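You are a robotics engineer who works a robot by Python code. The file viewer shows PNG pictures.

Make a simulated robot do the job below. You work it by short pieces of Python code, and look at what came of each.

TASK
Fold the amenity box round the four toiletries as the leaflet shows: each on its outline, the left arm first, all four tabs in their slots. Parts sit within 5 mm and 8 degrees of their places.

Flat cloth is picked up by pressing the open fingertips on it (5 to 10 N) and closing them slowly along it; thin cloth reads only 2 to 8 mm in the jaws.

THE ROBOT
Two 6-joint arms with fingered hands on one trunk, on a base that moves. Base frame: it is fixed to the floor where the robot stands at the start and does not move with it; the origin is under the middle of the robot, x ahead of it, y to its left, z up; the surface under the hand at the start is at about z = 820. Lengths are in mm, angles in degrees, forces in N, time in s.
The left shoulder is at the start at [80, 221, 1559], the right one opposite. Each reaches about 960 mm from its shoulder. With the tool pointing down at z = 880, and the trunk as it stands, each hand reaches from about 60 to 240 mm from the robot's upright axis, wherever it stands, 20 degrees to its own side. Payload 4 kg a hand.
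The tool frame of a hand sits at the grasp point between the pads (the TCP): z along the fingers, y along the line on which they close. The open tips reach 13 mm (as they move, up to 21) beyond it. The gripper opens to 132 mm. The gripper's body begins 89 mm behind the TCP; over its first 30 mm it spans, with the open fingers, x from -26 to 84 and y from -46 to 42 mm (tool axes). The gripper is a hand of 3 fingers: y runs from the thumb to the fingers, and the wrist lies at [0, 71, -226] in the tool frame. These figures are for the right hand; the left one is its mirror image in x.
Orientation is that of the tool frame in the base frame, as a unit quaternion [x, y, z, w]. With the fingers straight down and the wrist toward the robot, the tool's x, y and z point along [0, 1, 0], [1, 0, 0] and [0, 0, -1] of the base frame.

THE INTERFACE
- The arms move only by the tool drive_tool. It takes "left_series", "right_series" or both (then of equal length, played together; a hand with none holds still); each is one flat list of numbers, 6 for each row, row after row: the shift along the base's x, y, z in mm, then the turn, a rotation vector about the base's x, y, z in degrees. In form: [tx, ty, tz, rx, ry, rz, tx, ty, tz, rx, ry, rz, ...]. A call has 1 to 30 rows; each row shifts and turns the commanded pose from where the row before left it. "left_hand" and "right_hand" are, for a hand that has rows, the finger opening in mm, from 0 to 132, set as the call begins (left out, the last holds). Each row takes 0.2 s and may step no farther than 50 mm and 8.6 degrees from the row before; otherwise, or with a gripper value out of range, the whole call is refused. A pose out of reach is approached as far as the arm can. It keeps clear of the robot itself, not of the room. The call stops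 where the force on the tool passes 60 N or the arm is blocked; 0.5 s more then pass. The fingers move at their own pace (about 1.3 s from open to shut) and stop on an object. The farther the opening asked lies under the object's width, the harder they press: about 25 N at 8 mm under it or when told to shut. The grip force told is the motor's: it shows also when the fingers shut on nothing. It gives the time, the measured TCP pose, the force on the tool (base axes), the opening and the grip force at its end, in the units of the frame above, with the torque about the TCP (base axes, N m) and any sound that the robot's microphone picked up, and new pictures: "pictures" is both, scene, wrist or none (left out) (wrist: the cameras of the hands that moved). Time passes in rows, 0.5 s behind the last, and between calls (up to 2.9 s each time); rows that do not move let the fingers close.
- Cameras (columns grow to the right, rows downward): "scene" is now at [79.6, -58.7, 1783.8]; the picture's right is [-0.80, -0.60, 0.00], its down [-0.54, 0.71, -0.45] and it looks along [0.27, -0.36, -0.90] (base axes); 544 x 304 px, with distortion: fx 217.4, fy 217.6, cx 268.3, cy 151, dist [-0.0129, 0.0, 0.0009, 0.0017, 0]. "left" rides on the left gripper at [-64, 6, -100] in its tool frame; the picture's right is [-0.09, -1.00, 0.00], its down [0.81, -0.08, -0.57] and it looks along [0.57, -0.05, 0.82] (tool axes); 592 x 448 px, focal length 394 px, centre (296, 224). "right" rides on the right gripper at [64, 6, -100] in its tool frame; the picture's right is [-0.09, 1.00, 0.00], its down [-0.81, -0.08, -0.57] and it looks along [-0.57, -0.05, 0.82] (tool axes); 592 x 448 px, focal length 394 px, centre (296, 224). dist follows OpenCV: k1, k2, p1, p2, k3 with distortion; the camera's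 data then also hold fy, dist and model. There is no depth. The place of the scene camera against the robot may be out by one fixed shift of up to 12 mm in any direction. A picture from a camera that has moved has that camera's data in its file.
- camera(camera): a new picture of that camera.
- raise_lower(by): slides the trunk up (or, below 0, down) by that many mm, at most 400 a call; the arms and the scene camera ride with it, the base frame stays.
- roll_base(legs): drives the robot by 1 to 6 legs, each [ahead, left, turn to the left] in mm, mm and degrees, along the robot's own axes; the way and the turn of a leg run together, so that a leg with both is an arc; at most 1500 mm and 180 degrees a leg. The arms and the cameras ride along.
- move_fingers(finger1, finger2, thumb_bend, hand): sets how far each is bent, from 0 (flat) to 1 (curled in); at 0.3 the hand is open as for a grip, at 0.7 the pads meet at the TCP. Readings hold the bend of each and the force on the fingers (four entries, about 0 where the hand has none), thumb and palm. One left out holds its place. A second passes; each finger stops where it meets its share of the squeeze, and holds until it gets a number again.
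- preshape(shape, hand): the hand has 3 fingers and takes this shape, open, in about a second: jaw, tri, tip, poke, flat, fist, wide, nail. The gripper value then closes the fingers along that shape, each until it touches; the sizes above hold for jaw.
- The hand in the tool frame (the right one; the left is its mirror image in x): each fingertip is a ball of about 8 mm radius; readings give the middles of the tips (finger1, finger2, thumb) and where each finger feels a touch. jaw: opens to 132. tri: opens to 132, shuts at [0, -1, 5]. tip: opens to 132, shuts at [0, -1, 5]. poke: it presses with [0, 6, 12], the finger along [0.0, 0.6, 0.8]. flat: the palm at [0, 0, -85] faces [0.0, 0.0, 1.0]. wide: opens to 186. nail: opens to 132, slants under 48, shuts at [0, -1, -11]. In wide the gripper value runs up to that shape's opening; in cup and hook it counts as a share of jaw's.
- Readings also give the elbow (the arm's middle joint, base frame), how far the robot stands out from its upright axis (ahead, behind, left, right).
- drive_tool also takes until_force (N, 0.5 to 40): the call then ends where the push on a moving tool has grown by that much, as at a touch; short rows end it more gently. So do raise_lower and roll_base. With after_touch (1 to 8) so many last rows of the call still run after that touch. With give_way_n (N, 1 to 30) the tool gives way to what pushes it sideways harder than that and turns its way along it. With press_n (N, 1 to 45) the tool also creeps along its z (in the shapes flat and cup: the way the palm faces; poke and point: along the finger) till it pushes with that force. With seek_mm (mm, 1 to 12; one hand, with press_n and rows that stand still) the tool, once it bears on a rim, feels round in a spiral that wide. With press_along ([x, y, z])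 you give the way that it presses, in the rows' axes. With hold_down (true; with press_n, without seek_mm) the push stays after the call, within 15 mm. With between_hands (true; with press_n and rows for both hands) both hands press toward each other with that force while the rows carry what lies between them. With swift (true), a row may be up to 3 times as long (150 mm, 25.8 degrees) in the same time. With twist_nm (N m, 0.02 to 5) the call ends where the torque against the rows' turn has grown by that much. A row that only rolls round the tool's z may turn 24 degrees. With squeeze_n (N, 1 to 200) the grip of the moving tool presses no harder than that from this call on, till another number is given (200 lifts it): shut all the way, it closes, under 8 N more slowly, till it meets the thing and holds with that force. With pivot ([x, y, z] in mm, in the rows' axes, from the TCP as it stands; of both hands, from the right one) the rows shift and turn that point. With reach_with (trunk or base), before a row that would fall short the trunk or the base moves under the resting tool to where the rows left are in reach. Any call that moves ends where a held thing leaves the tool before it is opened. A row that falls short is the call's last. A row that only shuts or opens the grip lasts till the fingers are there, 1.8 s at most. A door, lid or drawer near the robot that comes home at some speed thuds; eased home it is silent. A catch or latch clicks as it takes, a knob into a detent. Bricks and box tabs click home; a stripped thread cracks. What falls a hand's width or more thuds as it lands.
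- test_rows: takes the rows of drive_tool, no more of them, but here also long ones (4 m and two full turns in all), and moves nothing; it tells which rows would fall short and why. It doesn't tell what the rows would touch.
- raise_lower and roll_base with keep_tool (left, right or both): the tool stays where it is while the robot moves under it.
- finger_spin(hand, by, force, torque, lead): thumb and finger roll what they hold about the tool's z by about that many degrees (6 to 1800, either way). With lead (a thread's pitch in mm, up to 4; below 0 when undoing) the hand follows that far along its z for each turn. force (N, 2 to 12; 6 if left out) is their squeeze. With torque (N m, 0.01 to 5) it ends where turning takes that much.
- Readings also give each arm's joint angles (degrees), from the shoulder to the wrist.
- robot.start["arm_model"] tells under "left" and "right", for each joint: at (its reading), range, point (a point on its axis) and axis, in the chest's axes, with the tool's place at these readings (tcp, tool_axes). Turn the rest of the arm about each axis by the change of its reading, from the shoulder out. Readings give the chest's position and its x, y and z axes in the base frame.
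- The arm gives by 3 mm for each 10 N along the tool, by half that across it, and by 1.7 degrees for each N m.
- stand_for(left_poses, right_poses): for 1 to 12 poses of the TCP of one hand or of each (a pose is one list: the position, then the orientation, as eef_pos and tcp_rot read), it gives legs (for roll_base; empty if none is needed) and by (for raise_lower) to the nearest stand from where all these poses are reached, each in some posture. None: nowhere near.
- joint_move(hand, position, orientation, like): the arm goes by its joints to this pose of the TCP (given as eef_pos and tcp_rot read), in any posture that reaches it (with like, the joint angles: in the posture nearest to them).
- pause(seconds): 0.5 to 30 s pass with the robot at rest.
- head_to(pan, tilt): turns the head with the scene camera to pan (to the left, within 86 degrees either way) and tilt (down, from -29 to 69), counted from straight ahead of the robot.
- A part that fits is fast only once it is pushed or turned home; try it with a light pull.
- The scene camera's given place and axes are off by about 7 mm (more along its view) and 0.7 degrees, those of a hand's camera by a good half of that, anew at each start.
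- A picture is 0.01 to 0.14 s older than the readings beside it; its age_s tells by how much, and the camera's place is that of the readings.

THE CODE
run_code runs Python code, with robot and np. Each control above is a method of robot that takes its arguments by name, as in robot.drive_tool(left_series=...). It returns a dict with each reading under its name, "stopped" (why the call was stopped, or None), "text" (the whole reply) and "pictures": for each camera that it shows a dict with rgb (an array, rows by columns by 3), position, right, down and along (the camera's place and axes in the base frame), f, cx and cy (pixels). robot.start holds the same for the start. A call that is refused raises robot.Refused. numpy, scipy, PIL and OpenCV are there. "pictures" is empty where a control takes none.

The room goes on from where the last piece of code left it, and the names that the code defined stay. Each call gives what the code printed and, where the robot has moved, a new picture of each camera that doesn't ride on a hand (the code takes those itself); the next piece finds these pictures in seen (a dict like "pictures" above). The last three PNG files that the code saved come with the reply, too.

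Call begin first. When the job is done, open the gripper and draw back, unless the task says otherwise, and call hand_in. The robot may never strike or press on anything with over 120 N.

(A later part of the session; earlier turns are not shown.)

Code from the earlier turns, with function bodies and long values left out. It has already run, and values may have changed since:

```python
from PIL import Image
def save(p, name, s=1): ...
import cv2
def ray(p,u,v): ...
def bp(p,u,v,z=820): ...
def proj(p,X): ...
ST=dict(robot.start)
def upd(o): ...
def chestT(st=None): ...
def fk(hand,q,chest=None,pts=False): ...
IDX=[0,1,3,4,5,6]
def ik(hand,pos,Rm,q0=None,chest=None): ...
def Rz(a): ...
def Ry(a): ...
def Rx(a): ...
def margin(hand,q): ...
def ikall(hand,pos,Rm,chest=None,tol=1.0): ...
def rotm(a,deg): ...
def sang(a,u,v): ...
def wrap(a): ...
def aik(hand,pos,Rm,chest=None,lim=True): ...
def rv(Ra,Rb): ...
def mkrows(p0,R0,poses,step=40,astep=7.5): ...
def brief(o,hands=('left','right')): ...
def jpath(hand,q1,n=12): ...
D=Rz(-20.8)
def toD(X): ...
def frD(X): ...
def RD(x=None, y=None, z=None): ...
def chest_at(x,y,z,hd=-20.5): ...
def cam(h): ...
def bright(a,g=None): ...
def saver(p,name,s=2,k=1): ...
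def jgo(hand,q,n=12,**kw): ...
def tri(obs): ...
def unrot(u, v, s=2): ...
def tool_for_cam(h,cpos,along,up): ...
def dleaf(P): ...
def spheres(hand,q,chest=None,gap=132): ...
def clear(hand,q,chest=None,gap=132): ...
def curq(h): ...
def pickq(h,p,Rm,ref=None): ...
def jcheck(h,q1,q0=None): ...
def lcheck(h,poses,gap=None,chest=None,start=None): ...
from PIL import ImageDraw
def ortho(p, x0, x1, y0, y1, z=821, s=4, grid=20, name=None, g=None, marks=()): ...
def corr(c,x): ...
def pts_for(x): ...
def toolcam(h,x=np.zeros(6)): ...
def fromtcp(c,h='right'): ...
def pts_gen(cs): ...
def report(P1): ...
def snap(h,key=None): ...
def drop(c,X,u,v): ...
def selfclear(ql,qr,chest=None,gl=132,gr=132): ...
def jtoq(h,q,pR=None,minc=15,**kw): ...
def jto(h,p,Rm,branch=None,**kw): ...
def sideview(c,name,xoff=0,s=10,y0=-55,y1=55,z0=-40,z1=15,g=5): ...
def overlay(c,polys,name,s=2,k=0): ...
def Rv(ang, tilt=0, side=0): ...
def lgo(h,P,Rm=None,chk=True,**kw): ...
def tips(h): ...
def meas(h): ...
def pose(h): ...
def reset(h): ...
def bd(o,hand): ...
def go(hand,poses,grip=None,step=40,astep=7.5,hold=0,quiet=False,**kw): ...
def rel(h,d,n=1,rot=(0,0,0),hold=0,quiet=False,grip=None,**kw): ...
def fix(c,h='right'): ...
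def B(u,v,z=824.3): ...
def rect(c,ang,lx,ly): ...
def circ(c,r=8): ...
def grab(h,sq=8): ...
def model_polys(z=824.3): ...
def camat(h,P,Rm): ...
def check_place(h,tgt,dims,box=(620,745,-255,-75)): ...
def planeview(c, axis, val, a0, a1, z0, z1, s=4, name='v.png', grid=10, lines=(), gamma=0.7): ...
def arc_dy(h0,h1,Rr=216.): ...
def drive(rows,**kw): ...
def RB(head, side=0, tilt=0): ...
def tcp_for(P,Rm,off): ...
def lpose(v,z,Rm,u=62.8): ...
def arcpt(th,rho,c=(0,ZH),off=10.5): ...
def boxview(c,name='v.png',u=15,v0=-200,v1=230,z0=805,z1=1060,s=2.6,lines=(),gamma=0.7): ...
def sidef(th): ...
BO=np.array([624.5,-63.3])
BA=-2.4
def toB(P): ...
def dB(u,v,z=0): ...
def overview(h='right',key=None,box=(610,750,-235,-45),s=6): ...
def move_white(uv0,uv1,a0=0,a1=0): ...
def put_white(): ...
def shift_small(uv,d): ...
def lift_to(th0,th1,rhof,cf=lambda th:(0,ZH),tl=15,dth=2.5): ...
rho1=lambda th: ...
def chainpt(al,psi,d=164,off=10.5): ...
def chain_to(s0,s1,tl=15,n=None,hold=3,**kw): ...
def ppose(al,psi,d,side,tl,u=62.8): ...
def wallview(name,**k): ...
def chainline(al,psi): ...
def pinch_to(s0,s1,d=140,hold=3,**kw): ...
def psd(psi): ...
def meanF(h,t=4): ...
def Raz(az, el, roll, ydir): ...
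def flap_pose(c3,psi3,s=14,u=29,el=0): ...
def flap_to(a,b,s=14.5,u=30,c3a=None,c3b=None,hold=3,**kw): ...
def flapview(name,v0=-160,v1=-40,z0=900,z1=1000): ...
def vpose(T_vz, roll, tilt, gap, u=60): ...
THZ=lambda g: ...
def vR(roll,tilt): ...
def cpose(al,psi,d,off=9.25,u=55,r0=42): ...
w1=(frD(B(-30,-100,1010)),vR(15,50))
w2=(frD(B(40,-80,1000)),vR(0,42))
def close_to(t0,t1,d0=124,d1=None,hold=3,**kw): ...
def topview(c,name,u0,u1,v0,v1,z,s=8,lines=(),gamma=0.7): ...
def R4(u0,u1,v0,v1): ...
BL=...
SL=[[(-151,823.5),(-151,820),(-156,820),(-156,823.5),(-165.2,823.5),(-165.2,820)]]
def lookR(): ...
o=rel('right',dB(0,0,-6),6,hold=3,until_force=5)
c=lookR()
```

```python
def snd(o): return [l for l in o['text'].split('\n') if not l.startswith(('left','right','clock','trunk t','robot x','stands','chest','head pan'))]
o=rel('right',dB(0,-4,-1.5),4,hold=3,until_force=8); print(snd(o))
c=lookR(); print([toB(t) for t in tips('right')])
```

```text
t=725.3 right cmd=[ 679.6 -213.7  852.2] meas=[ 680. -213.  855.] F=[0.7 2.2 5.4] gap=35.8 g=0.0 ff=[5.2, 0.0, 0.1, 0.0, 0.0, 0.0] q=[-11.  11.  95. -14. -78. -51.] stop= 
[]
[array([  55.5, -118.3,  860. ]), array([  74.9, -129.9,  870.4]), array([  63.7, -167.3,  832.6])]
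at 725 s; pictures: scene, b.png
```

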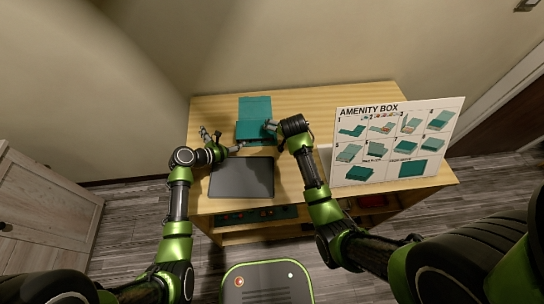

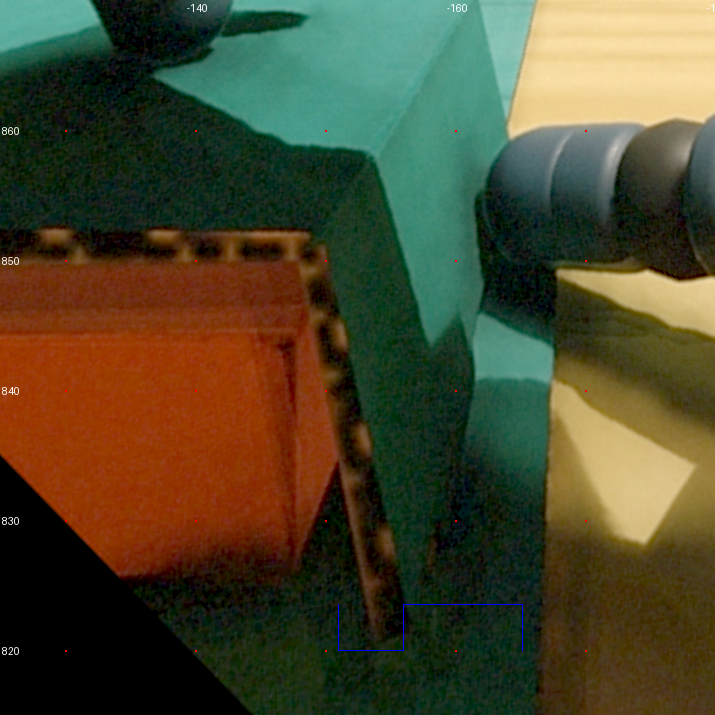

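```python
for i in range(3):
    o=rel('right',dB(0,-2,-2),2,hold=3); s_=snd(o); print(s_)
    if s_ or o['right_finger forces'][0]>15: break
c=lookR(); print([toB(t) for t in tips('right')])
```

```text
t=727.0 right cmd=[ 679.5 -215.7  850.2] meas=[ 680.4 -214.4  854.3] F=[-0.3  1.8  9.6] gap=35.8 g=0.1 ff=[9.5, 0.1, 0.0, 0.1, 0.0, 0.0] q=[-11.  11.  95. -14. -78. -51.] stop= 
[]
t=728.2 right cmd=[ 679.4 -217.7  848.2] meas=[ 680.3 -217.6  854.3] F=[-1.5  2.8 14.9] gap=35.7 g=0.1 ff=[14.7, 0.0, 0.1, 0.0, 0.1, 0.1] q=[-10.  10.  95. -13. -78. -51.] stop= 
[]
t=729.5 right cmd=[ 679.3 -219.7  846.2] meas=[ 679.5 -220.   855.9] F=[-1.6  2.  17.9] gap=35.7 g=0.0 ff=[18.0, 0.0, 0.0, 0.0, 0.1, 0.0] q=[-10.  10.  95. -13. -77. -52.] stop= 
[]
[array([  55.6, -124.7,  854.8]), array([  74.9, -135.9,  864.4]), array([  63.7, -173.3,  826.6])]
at 730 s; pictures: scene, b.png
```

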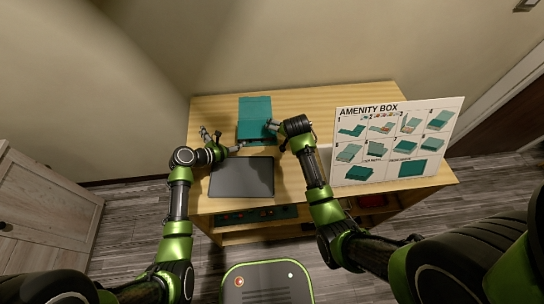

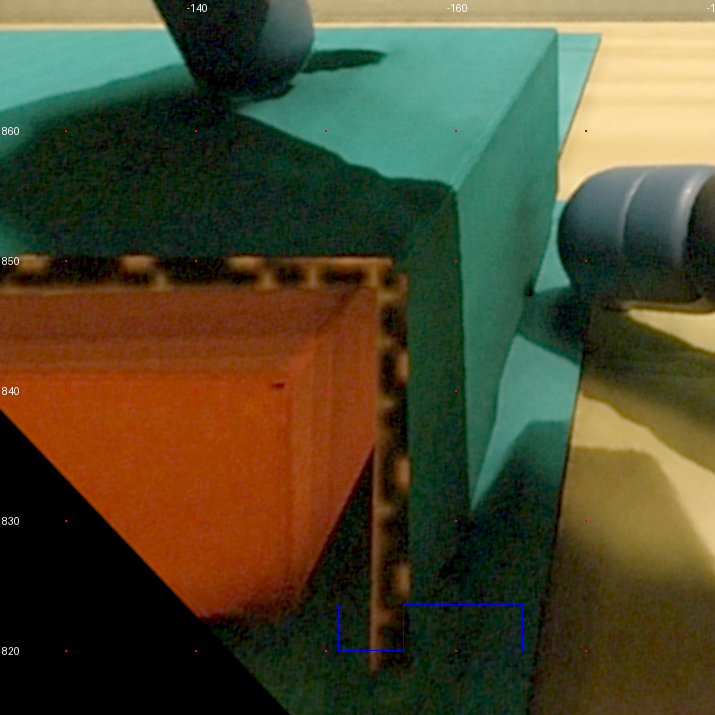

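```python
print([k for k in ST if not k.startswith(('left','right','stopped'))])
o=rel('right',dB(0,0,9),5,hold=2); print(snd(o))
o=rel('right',dB(0,0,8),4,hold=3); print(snd(o))
c=lookR(); saver(c,'a.png',s=1.5,k=2); print([toB(t) for t in tips('right')])
```

```text
['text', 'clock', 'trunk travel left (down, up)', 'robot x, y, heading', 'stands out', 'chest position', 'chest axes', 'head pan, tilt', 'pictures', 'arm_model']
t=731.6 right cmd=[ 679.3 -219.7  855.2] meas=[ 681.6 -219.   858. ] F=[1.9 1.5 7.2] gap=34.9 g=0.1 ff=[7.0, 0.0, 0.0, 0.1, 0.0, 0.0] q=[-10.  11.  96. -14. -79. -52.] stop= 
[]
t=733.2 right cmd=[ 679.3 -219.8  863.1] meas=[ 679.3 -220.6  863.1] F=[-0.8 -0.5 -0.9] gap=34.6 g=0.0 ff=[0.0, 0.1, 0.1, 0.0, 0.1, 0.1] q=[-10.  11.  96. -14. -80. -52.] stop= 
[]
[array([  55. , -126.6,  870. ]), array([  75. , -136. ,  881.4]), array([  63.6, -174. ,  843.8])]
at 733 s; pictures: scene, b.png, a.png
```

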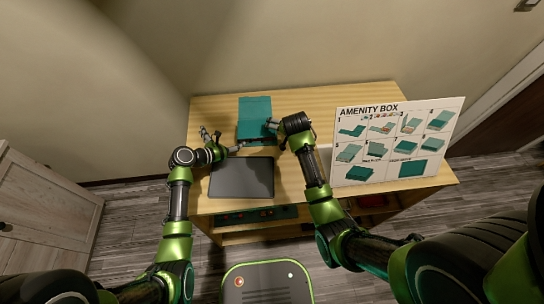

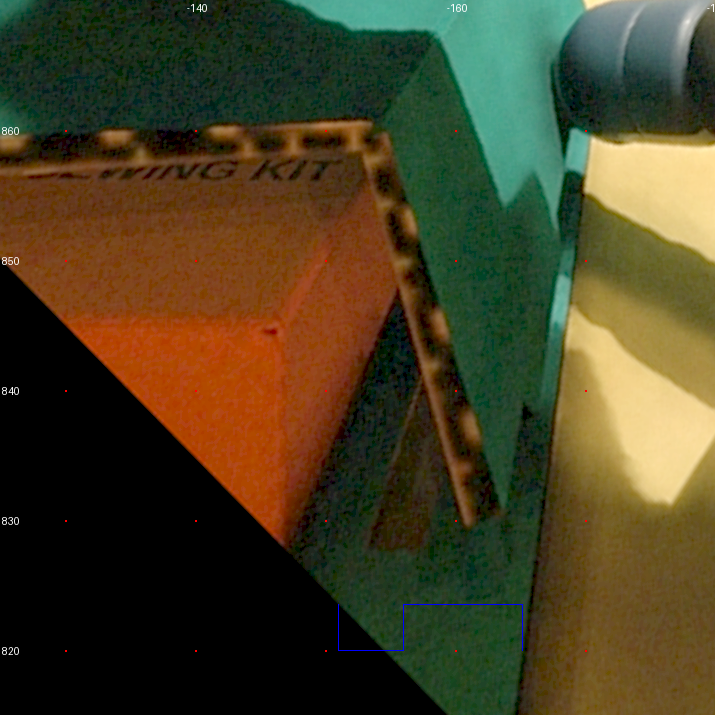

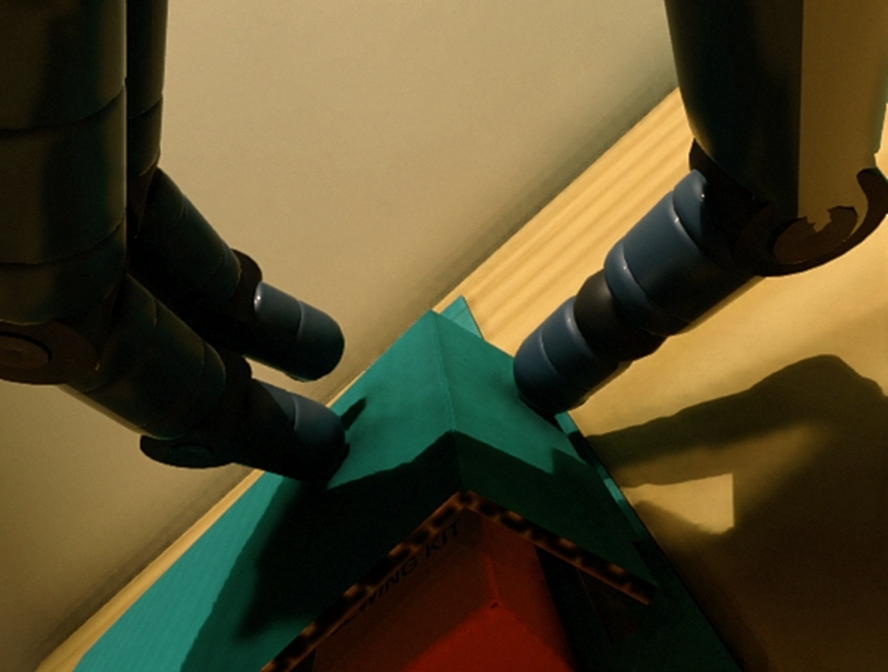

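```python
P=[cpose(68+22*t,135.3+44.7*t,125) for t in np.linspace(0.9,0,16)]+[cpose(68,135.3,124,25),cpose(68,135.3,124,42)]
o=go('right',P,hold=1)
r=lcheck('right',[w2,w1]); assert r['margin']>0
o=go('right',[w2,w1],hold=0)
def fpose(c3,psi3,s=19,u=29,beta=35):
    d=np.array([0,np.cos(np.radians(psi3)),np.sin(np.radians(psi3))]); P=np.array(c3)+s*d[1:]
    y=np.array([0,d[2],-d[1]]); z=np.array([np.cos(np.radians(beta)),0,0])-np.sin(np.radians(beta))*d
    Rm=D@Rz(BA)@D.T@RD(y=y,z=z); return tcp_for(B(u,*P),Rm,[0,0,4.5]),Rm
def corner(al,psi): return np.array(chainpt(al,psi,153.5,0))
print(corner(68,135.3))
for al,psi,p3 in[(68,135.3,209.6),(60,120,220),(53,105,227),(50,100,222)]:
    p,Rm=fpose(corner(al,psi),p3); 
    print(psi,[(np.round(q[IDX]),np.round(clear('right',q,None,10)),round(margin('right',q)),round(selfclear(curq('left'),q,gl=180,gr=10))) for q in aik('right',p,Rm)])
```

```text
t=737.4 right cmd=[ 682.6 -138.1  981.8] meas=[ 682.7 -137.8  981.9] F=[-0.3 -0.8  0.2] gap=34.6 g=0.1 ff=[0.1, 0.0, 0.0, 0.0, 0.0, 0.1] q=[ -33.   29.   89.  -59. -104.  -63.] stop= 
t=738.8 right cmd=[ 590.6 -161.8 1009.9] meas=[ 591.9 -160.6 1009.6] F=[-0.4 -0.1  0. ] gap=34.6 g=0.0 ff=[0.1, 0.0, 0.1, 0.1, 0.0, 0.0] q=[ -34.   11.  119.  -51. -106.  -54.] stop= 
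[-97.5 959.7]
135.3 [(array([  -4.,   -3.,   96., -121.,   47.,  141.]), array([ -1., 319.,  46.]), 31, 74), (array([ -4.,  -3.,  96.,  59., -47., -39.]), array([ -1., 319.,  46.]), 51, 75)]
120 [(array([ -10.,   -2.,   94., -112.,   40.,  141.]), array([ 37., 316.,  55.]), 31, 43), (array([-10.,  -2.,  94.,  68., -40., -39.]), array([ 37., 316.,  55.]), 53, 43)]
105 [(array([ -17.,    1.,   90., -104.,   32.,  140.]), array([ 83., 313.,  54.]), 32, 28), (array([-17.,   1.,  90.,  76., -32., -40.]), array([ 83., 313.,  54.]), 57, 28)]
100 [(array([ -18.,    1.,   93., -116.,   32.,  148.]), array([ 93., 312.,  67.]), 24, 27), (array([-18.,   1.,  93.,  64., -32., -32.]), array([ 93., 312.,  67.]), 54, 28)]
at 739 s; pictures: scene
```

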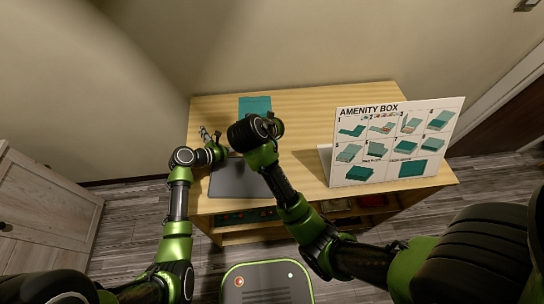

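```python
for beta in(25,28,30):
    p,Rm=fpose(corner(68,135.3),209.6,18.5,27,beta)
    print(beta,[(np.round(q[IDX]),np.round(clear('right',q,None,10)),round(margin('right',q))) for q in aik('right',p,Rm) if q[5]<0])
pl,Rl=fpose(corner(68,135.3),209.6,18.5,-20,10)
w0=(frD(B(-45,-108,985)),Rl)
r=lcheck('right',[w0,(pl,Rl)]); print(r); assert r['margin']>0 and r['clear'].min()>15
o=go('right',[w0,(pl,Rl)],grip=22,hold=4)
c=snap('right'); print(toB(toD(c['position']))); saver(c,'a.png',s=1.5,k=0)
boxview(c,'b.png',u=15,v0=-160,v1=-40,z0=900,z1=1000,s=7)
```

```text
25 [(array([ -9.,  -5., 102.,  42., -41., -18.]), array([ 39., 325.,  56.]), 45)]
28 [(array([ -8.,  -5., 100.,  48., -42., -25.]), array([ 28., 324.,  53.]), 47)]
30 [(array([ -7.,  -4.,  99.,  51., -44., -29.]), array([ 20., 323.,  51.]), 48)]
{'clear': array([122.5, 366.8,  71.5]), 'margin': np.float64(9.2), 'dq': np.float64(3.6), 'qend': array([-21., -12., 113.,   8., -41.,  25.])}
t=743.1 right cmd=[ 595.4 -176.3  950.2] meas=[ 595.9 -175.5  950.4] F=[-0.4  0.2  0.3] gap=22.1 g=0.0 ff=[0.0, 0.0, 0.0, 0.0, 0.1, 0.1] q=[-22. -13. 114.   7. -40.  26.] stop= 
[-134.9  -76.1  973.8]
at 743 s; pictures: scene, a.png, b.png
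```

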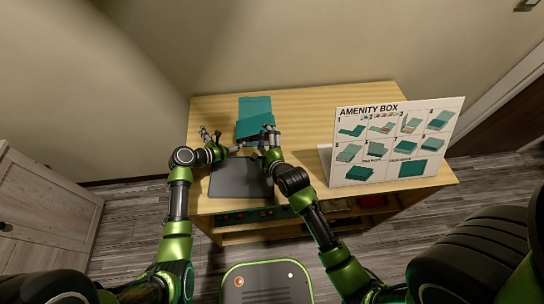

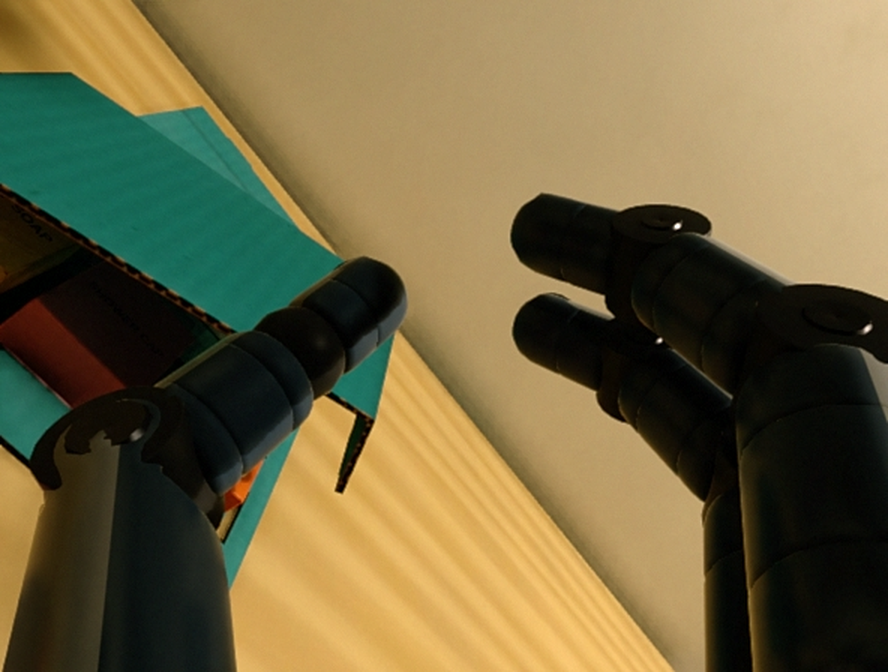

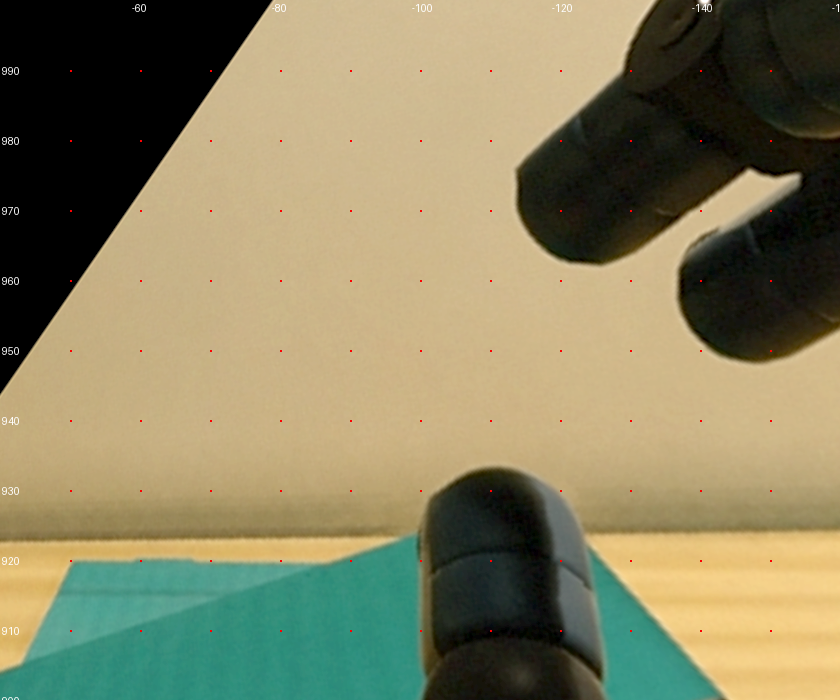

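```python
o=rel('right',dB(-40,25,-30),2,grip=90,hold=4)
c=snap('right'); print(toB(toD(c['position']))); saver(c,'a.png',s=1.5,k=0)
boxview(c,'b.png',u=13,v0=-190,v1=30,z0=810,z1=940,s=4.5)
```

```text
t=744.4 right cmd=[ 556.  -149.4  920.1] meas=[ 552.9 -147.6  919.3] F=[ 0.6  0.1 -0.4] gap=90.4 g=0.0 ff=[0.0, 0.0, 0.0, 0.0, 0.0, 0.0] q=[-31. -17. 112.  -5. -34.  40.] stop= 
[-176.4  -50.7  943. ]
at 744 s; pictures: scene, a.png, b.png
```

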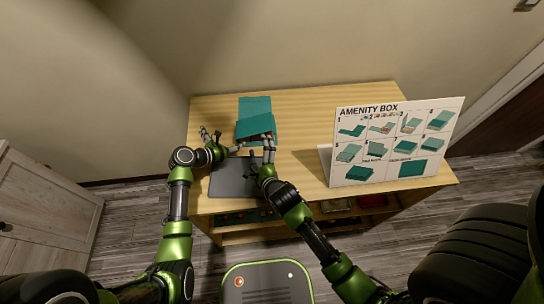

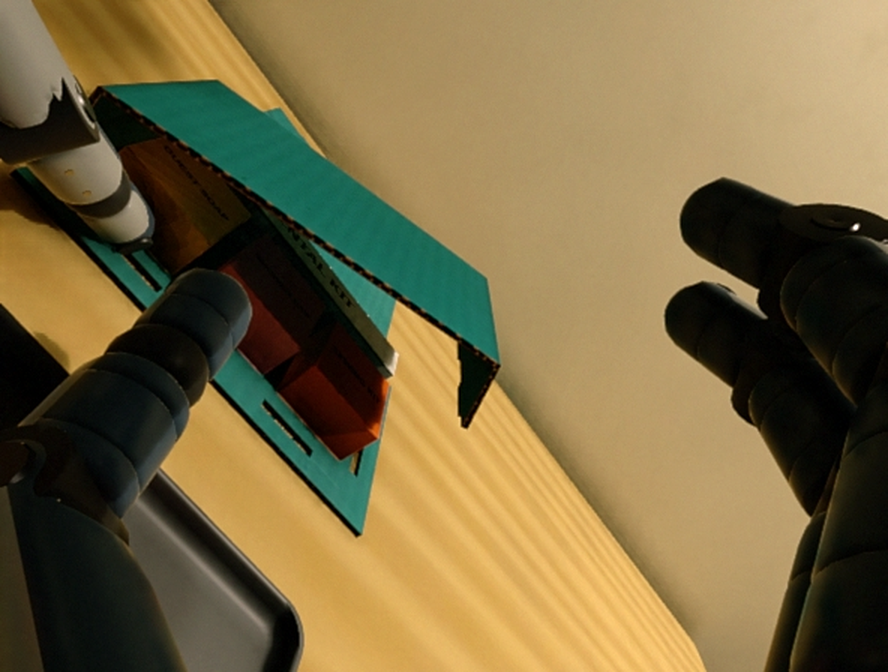

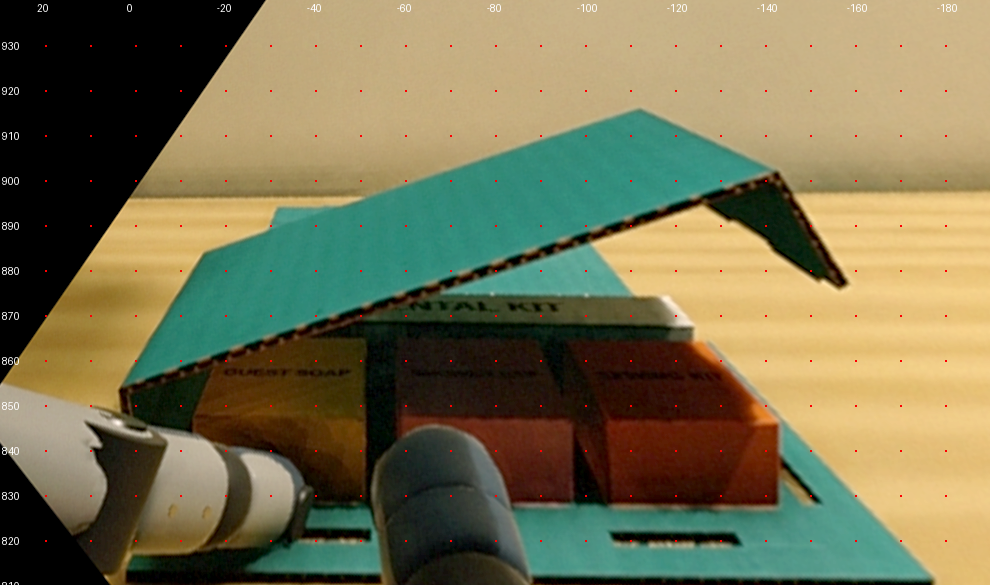

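```python
c3=np.array([-142.3,901.3])
pa=fpose(c3,239,14.5,-15,0); pb=fpose(c3,239,14.5,28,0)
r=lcheck('right',[pa,pb]); print(r); assert r['margin']>0 and r['clear'].min()>15
o=go('right',[pa],grip=20,hold=4)
c=snap('right'); saver(c,'a.png',s=1.5,k=0)
boxview(c,'b.png',u=14,v0=-190,v1=-90,z0=850,z1=930,s=7)
print([toB(t) for t in tips('right')])
```

```text
{'clear': array([ 59.4, 331.9,  20.9]), 'margin': np.float64(37.0), 'dq': np.float64(6.2), 'qend': array([-14.,  -7.,  97.,  43., -27.,  19.])}
t=746.3 right cmd=[ 598.8 -212.3  889. ] meas=[ 599.4 -213.1  889.5] F=[ 0.1 -0.4  0. ] gap=19.7 g=0.0 ff=[0.0, 0.1, 0.1, 0.1, 0.0, 0.0] q=[-17. -14. 103.  39. -25.  23.] stop= 
[array([ -14.9, -159.1,  908.5]), array([ -14.6, -171.4,  887.4]), array([ -15.4, -133.9,  879.8])]
at 746 s; pictures: scene, a.png, b.png
```

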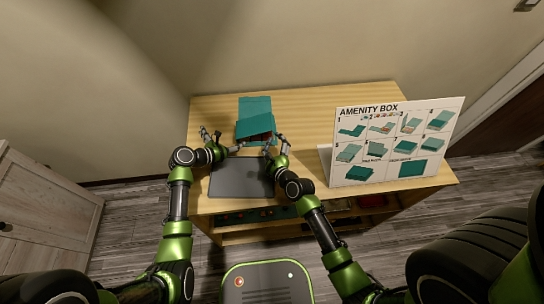

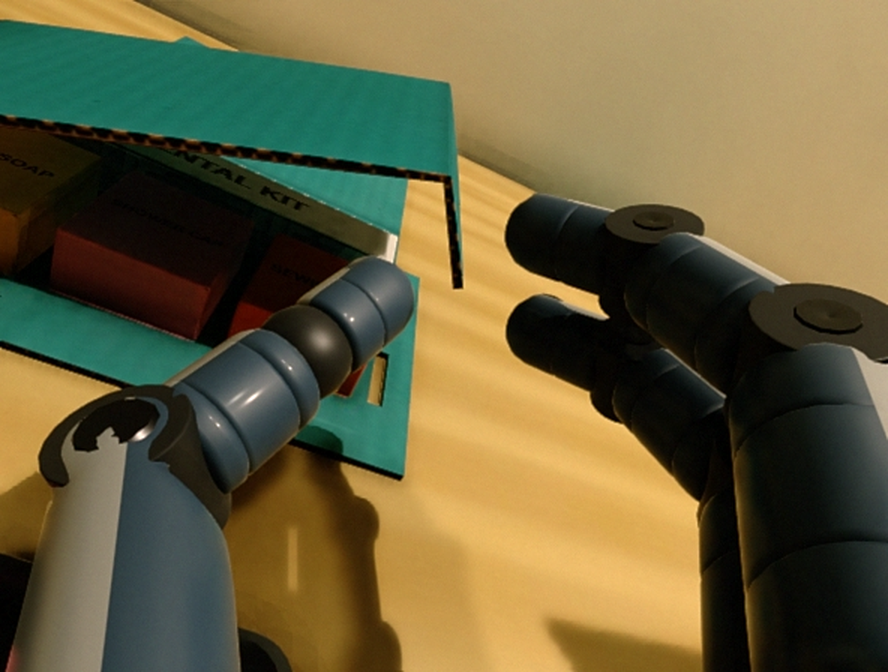

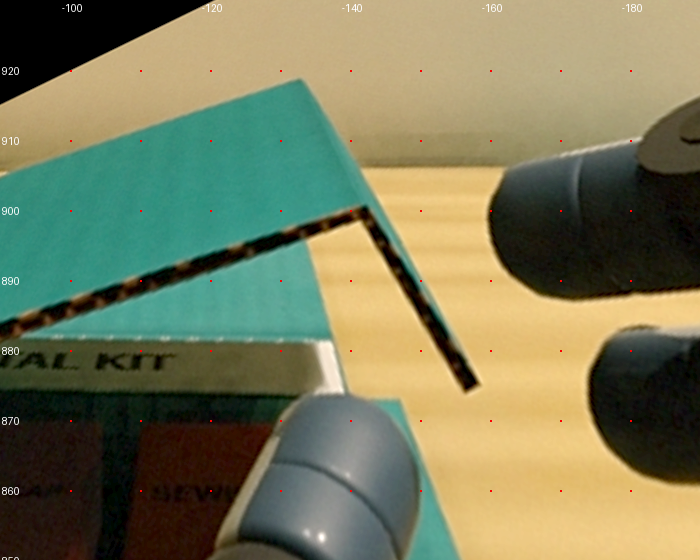

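```python
c3=np.array([-141.8,899.6]); off3=c3-corner(85,162)
o=go('right',[fpose(c3,238.5,14.5,28,0)],step=12,hold=1)
o=grab('right',10)
def fchain(s0,s1,s,u,beta,off,hold=3,**kw):
    s0=np.array(s0,float); s1=np.array(s1,float); n=max(1,int(np.abs(s1-s0).max()/2.5))
    S=[s0+(s1-s0)*t for t in np.linspace(0,1,n+1)]
    P=[fpose(corner(a,p)+off,p+x,s,u,beta) for a,p,x in S]
    r=lcheck('right',P[1:],gap=10); assert isinstance(r,dict) and r['margin']>0 and r['clear'].min()>10,r
    qe=[q for q in aik('right',*P[-1]) if q[5]<0][0]; sc=selfclear(curq('left'),qe,gl=180,gr=10); assert sc>15,sc
    rows=mkrows(*P[0],P[1:])+[np.zeros(6)]*hold
    for i in range(0,len(rows),30): o=drive({'right':rows[i:i+30]},**kw)
    bd(o,'right'); print(o['right_ft_torque'],snd(o)); return o
o=fchain((85,162,76.5),(62,122,76.5),14.5,28,0,off3)
c=snap('right'); saver(c,'a.png',s=1.5,k=0)
```

```text
t=747.6 right cmd=[ 641.7 -213.4  887.3] meas=[ 641.6 -212.5  887.5] F=[-0.7 -0.4  0.2] gap=19.8 g=0.1 ff=[0.0, 0.0, 0.0, 0.0, 0.1, 0.1] q=[-15.  -8.  98.  42. -27.  20.] stop= 
t=749.2 right cmd=[ 641.7 -213.4  887.3] meas=[ 642.1 -212.7  887.6] F=[ 0.6 -1.1 -0.3] gap=0.4 g=10.1 ff=[4.7, 4.7, 0.1, 0.0, 8.9, 0.0] q=[-15.  -8.  98.  42. -27.  20.] stop= 
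t=753.1 right cmd=[ 644.7 -142.9  974.3] meas=[ 645.  -141.6  974.6] F=[-1.8 -0.1  0.1] gap=0.5 g=10.0 ff=[4.9, 5.4, 0.1, 0.1, 9.9, 0.0] q=[-31.   1. 109. -17. -59.  44.] stop= 
[-0.03, -0.01, 0.02] []
at 753 s; pictures: scene, a.png
```

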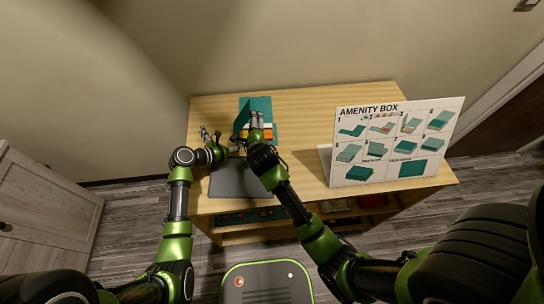

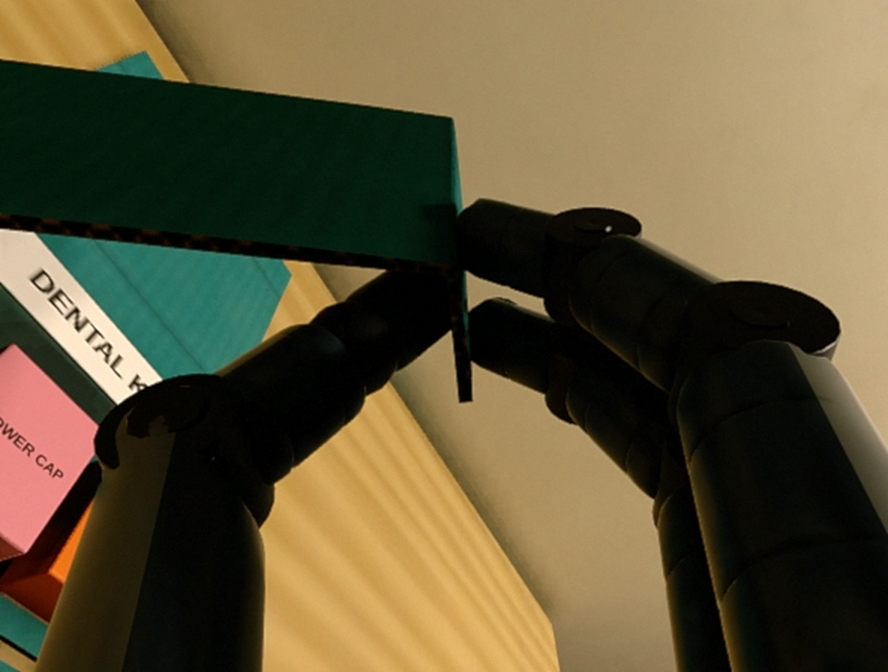

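```python
o=rel('right',(0,0,0),1,hold=4,grip=22)
o=rel('right',dB(-42,0,0),4,hold=4)
c=snap('right'); saver(c,'a.png',s=1.5,k=0)
boxview(c,'b.png',u=14,v0=-140,v1=-30,z0=920,z1=1010,s=7)
```

```text
t=755.1 right cmd=[ 644.7 -142.9  974.3] meas=[ 645.5 -141.5  974.6] F=[ 0.  -0.1 -0.5] gap=23.4 g=0.0 ff=[0.0, 0.0, 0.1, 0.0, 0.1, 0.0] q=[-31.   1. 109. -17. -59.  44.] stop= 
t=756.8 right cmd=[ 603.  -141.2  974.2] meas=[ 604.6 -141.5  973.7] F=[-0.1  0.8 -0.2] gap=23.4 g=0.2 ff=[0.0, 0.0, 0.0, 0.1, 0.0, 0.0] q=[-34.  -4. 114. -20. -61.  47.] stop=
at 757 s; pictures: scene, a.png, b.png
```

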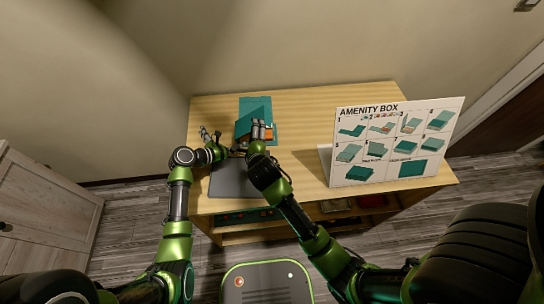

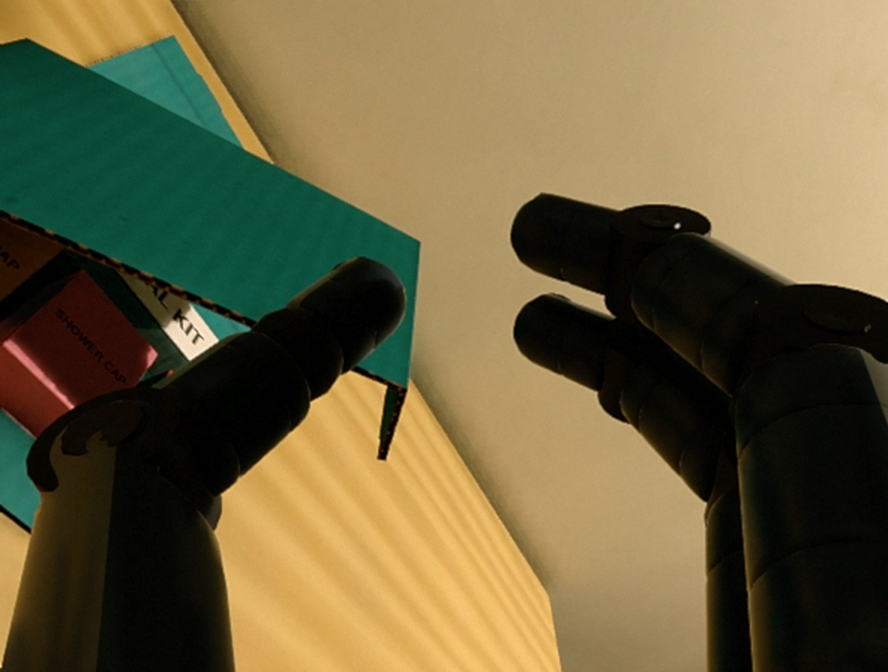

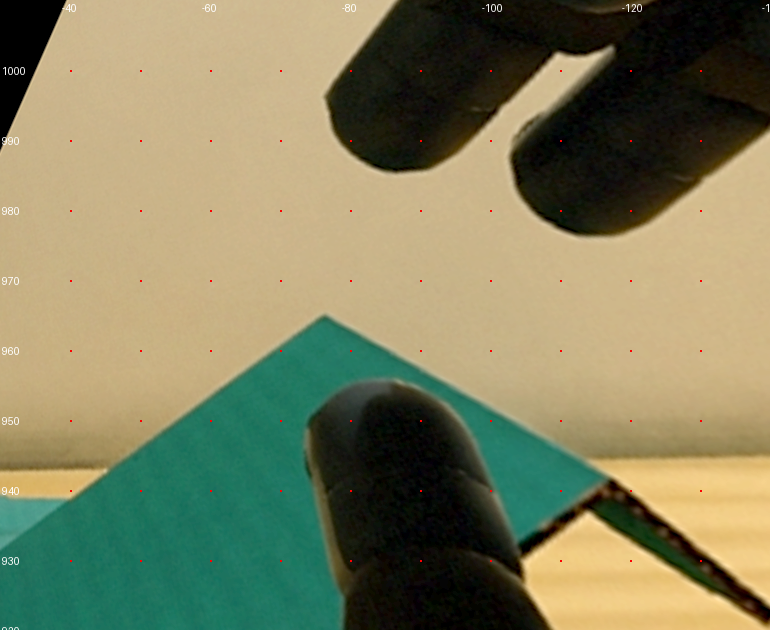

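```python
c3=np.array([-117,940.5])
from scipy.optimize import fsolve
st=fsolve(lambda s:corner(*s)+off3-c3,[75,145]); print(st)
for beta in(20,24,28,32):
    p,Rm=fpose(c3,221,18.5,27,beta)
    print(beta,[(np.round(q[IDX]),np.round(clear('right',q,None,10)),round(margin('right',q))) for q in aik('right',p,Rm) if q[5]<0])
    q=[q for q in aik('right',p,Rm) if q[5]<0][0]; S=spheres('right',q,None,10); i=np.argmin(dleaf(S[:,:3])-S[:,3]); print('   nearest',np.round(S[i]))
```

```text
[ 77.7 144.6]
20 [(array([ -9.,  -6.,  97.,  55., -34., -19.]), array([ 32., 328.,  31.]), 50)]
   nearest [ 426. -292.  930.   60.]
24 [(array([ -7.,  -6.,  95.,  63., -36., -30.]), array([ 17., 327.,  26.]), 52)]
   nearest [ 431. -303.  920.   60.]
28 [(array([ -5.,  -5.,  92.,  70., -39., -39.]), array([  3., 325.,  20.]), 55)]
   nearest [ 438. -315.  911.   60.]
32 [(array([ -3.,  -3.,  89.,  76., -43., -47.]), array([-10., 324.,  15.]), 58)]
   nearest [ 445. -325.  902.   60.]
at 757 s; pictures: none, as the robot has not moved
```

```python
pa=fpose(c3,221,18.5,-15,22); pb=fpose(c3,221,18.5,27,22)
r=lcheck('right',[pa,pb],gap=22); print(r); assert r['margin']>0 and r['clear'].min()>15
o=go('right',[pa],grip=20,hold=4)
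c=snap('right'); boxview(c,'b.png',u=14,v0=-170,v1=-70,z0=890,z1=970,s=7); saver(c,'a.png',s=1.5,k=0)
print([toB(t) for t in tips('right')])
```

```text
{'clear': array([ 24.4, 327.1,  28.5]), 'margin': np.float64(33.4), 'dq': np.float64(14.0), 'qend': array([ -8.,  -6.,  96.,  59., -35., -24.])}
t=758.7 right cmd=[ 599.8 -194.9  927.2] meas=[ 599.5 -196.5  927.2] F=[-0.2  0.2 -0.8] gap=19.5 g=0.0 ff=[0.1, 0.0, 0.1, 0.0, 0.2, 0.0] q=[-10. -13. 102.  59. -34. -24.] stop= 
[array([ -18.8, -134.4,  949.4]), array([ -10.2, -151.7,  934.6]), array([ -15.3, -118.6,  914.5])]
at 759 s; pictures: scene, b.png, a.png
```

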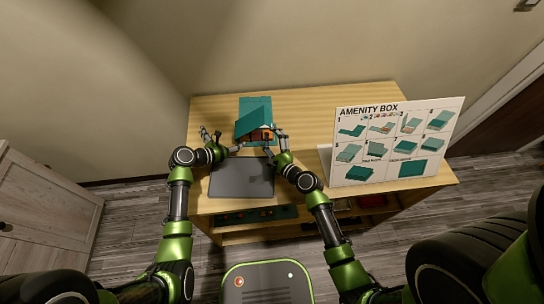

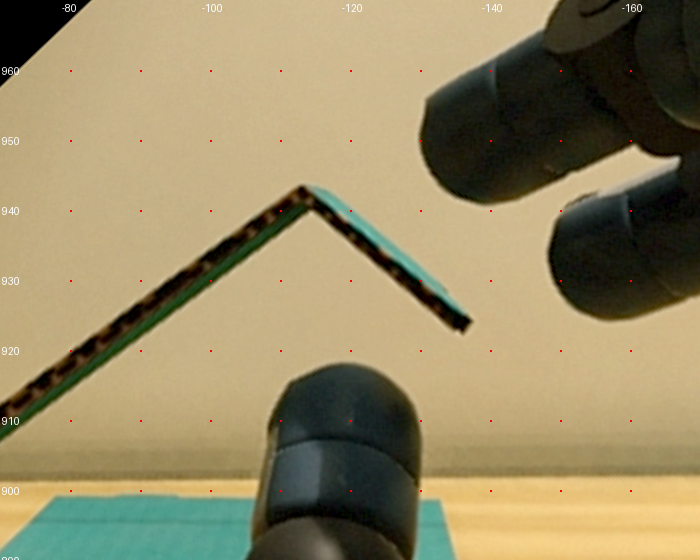

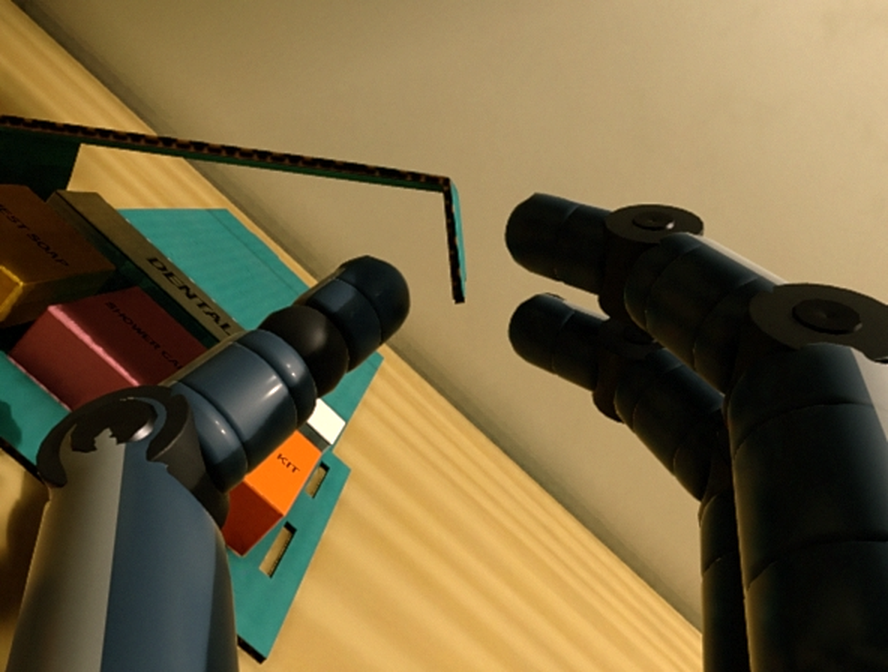

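```python
c3=np.array([-113.3,942.5]); st=fsolve(lambda s:corner(*s)+off3-c3,[75,145]); print(st)
o=go('right',[fpose(c3,219.3,17.8,25.5,22)],step=12,hold=1)
o=grab('right',4)
x0=219.3-st[1]
o=fchain((st[0],st[1],x0),(58,108,x0),17.8,25.5,22,off3)
P=[fpose(corner(58,108)+off3,108+x0,17.8,25.5,b) for b in np.linspace(22,35,5)[1:]]
r=lcheck('right',P,gap=10); print(r); assert r['margin']>0 and r['clear'].min()>15
o=go('right',P,hold=3)
c=snap('right'); saver(c,'a.png',s=1.5,k=0); print(o['right_touch'])
```

```text
[ 74.  143.5]
t=760.0 right cmd=[ 640.4 -192.5  929.9] meas=[ 640.4 -192.6  928.2] F=[ 0.  -0.1 -0.4] gap=19.5 g=0.1 ff=[0.1, 0.0, 0.0, 0.0, 0.0, 0.0] q=[ -9.  -7.  98.  56. -35. -23.] stop= 
t=761.6 right cmd=[ 640.4 -192.5  929.9] meas=[ 640.6 -193.1  928.3] F=[ 0.5 -0.7  0.7] gap=0.1 g=4.4 ff=[3.2, 2.0, 0.0, 0.0, 4.6, 0.0] q=[ -9.  -7.  98.  56. -35. -23.] stop= 
t=765.1 right cmd=[ 643.9 -113.5  992.1] meas=[ 644.5 -115.6  992.8] F=[-0.8  0.3 -0.7] gap=0.1 g=4.1 ff=[2.3, 2.3, 0.0, 0.1, 5.1, 0.0] q=[-24.   0. 112.  -2. -61.   7.] stop= 
[-0.02, -0.02, 0.01] []
{'clear': array([ 94.4, 317. , 112.8]), 'margin': np.float64(35.9), 'dq': np.float64(5.8), 'qend': array([-16.,   1., 110.,  17., -61., -16.])}
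t=767.0 right cmd=[ 644.3 -114.3  992.2] meas=[ 645.2 -115.8  992.4] F=[-0.4  0.2  0.4] gap=0.1 g=3.9 ff=[2.2, 2.5, 0.0, 0.0, 5.2, 0.1] q=[-16.   1. 111.  17. -62. -16.] stop= 
[[11.2, 0.1, 6.0], [-12.5, 0.6, 3.2], [0.3, -2.1, 3.9]]
at 767 s; pictures: scene, a.png
```

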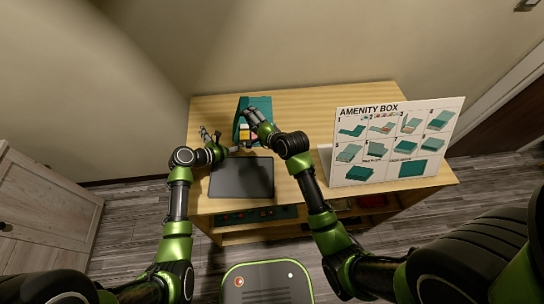

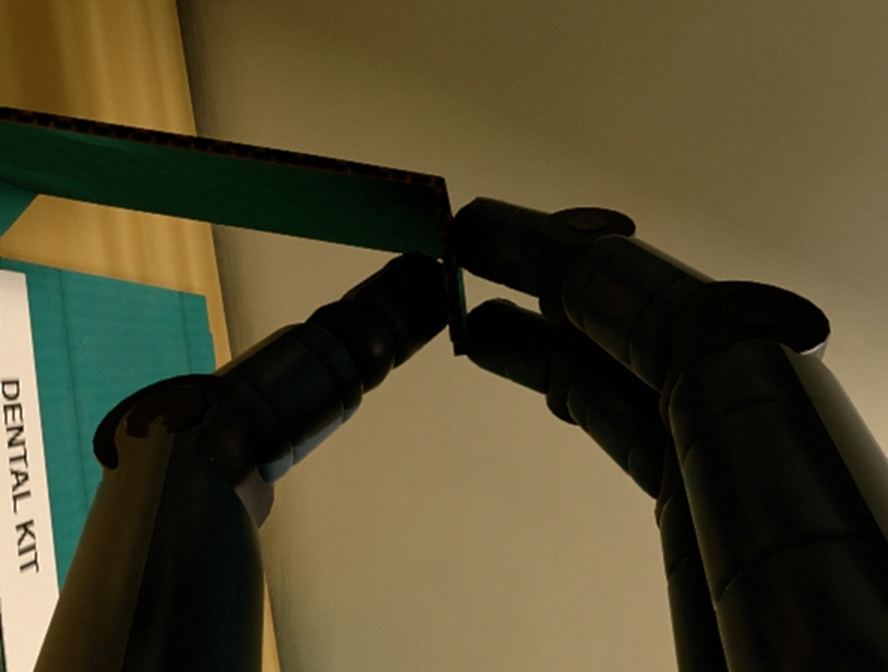

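```python
o=grab('right',22)
xs=[x0,100,110,116,121,125]
for a,b in zip(xs[:-1],xs[1:]):
    o=fchain((58,108,a),(58,108,b),17.8,25.5,35,off3); xc=b
    if o['right_finger forces'][4]>30: break
print(xc,o['right_touch'],o['right_fingertips'])
c=snap('right'); saver(c,'a.png',s=1.5,k=0)
cc=corner(58,108); boxview(c,'b.png',u=12,v0=cc[0]-50,v1=cc[0]+50,z0=cc[1]-70,z1=cc[1]+15,s=7)
```

```text
t=767.8 right cmd=[ 644.3 -114.3  992.2] meas=[ 645.2 -113.3  991.4] F=[1.2 0.5 0. ] gap=0.1 g=21.8 ff=[10.1, 10.8, 0.0, 0.0, 21.5, 0.1] q=[-16.   1. 111.  17. -62. -16.] stop= 
t=770.3 right cmd=[ 644.4 -112.2  983.9] meas=[ 644.1 -113.7  983. ] F=[ 1.  -0.6  0.8] gap=0.1 g=22.3 ff=[9.7, 11.2, 0.0, 0.0, 21.1, 0.0] q=[-15.  -2. 102.  43. -43. -22.] stop= 
[-0.02, -0.03, -0.05] []
t=771.8 right cmd=[ 644.4 -110.1  980.9] meas=[ 643.7 -109.2  980.9] F=[ 1.  -0.1 -0.7] gap=0.1 g=22.1 ff=[9.4, 11.5, 0.0, 0.0, 21.5, 0.0] q=[-16.  -2.  97.  58. -36. -30.] stop= 
[-0.05, 0.04, -0.09] []
t=772.9 right cmd=[ 644.4 -108.7  979.3] meas=[ 644.3 -108.2  979.4] F=[ 1.9 -0.5 -1. ] gap=0.1 g=22.3 ff=[9.4, 12.0, 0.0, 0.0, 21.6, 0.0] q=[-16.  -1.  94.  70. -33. -36.] stop= 
[-0.06, -0.01, -0.07] []
t=774.0 right cmd=[ 644.5 -107.3  978. ] meas=[ 644.3 -106.5  977.3] F=[ 1.  -0.4 -0.8] gap=0.1 g=22.2 ff=[9.7, 11.8, 0.0, 0.0, 21.2, 0.1] q=[-17.  -1.  91.  81. -32. -44.] stop= 
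[-0.06, 0.01, -0.09] []
t=774.9 right cmd=[ 644.3 -106.   977. ] meas=[ 642.9 -104.6  976.3] F=[ 0.7 -0.5 -0.7] gap=0.1 g=22.0 ff=[9.9, 11.9, 0.0, 0.1, 21.5, 0.1] q=[-18.  -0.  89.  89. -30. -49.] stop= 
[-0.04, 0.05, -0.05] []
125 [[11.3, -0.6, 5.2], [-12.3, 2.6, 4.7], [1.1, -1.6, 3.8]] [[12.2, 4.7, 4.7], [-11.8, 6.6, 4.8], [0.0, -7.4, 4.1]]
at 775 s; pictures: scene, a.png, b.png
```

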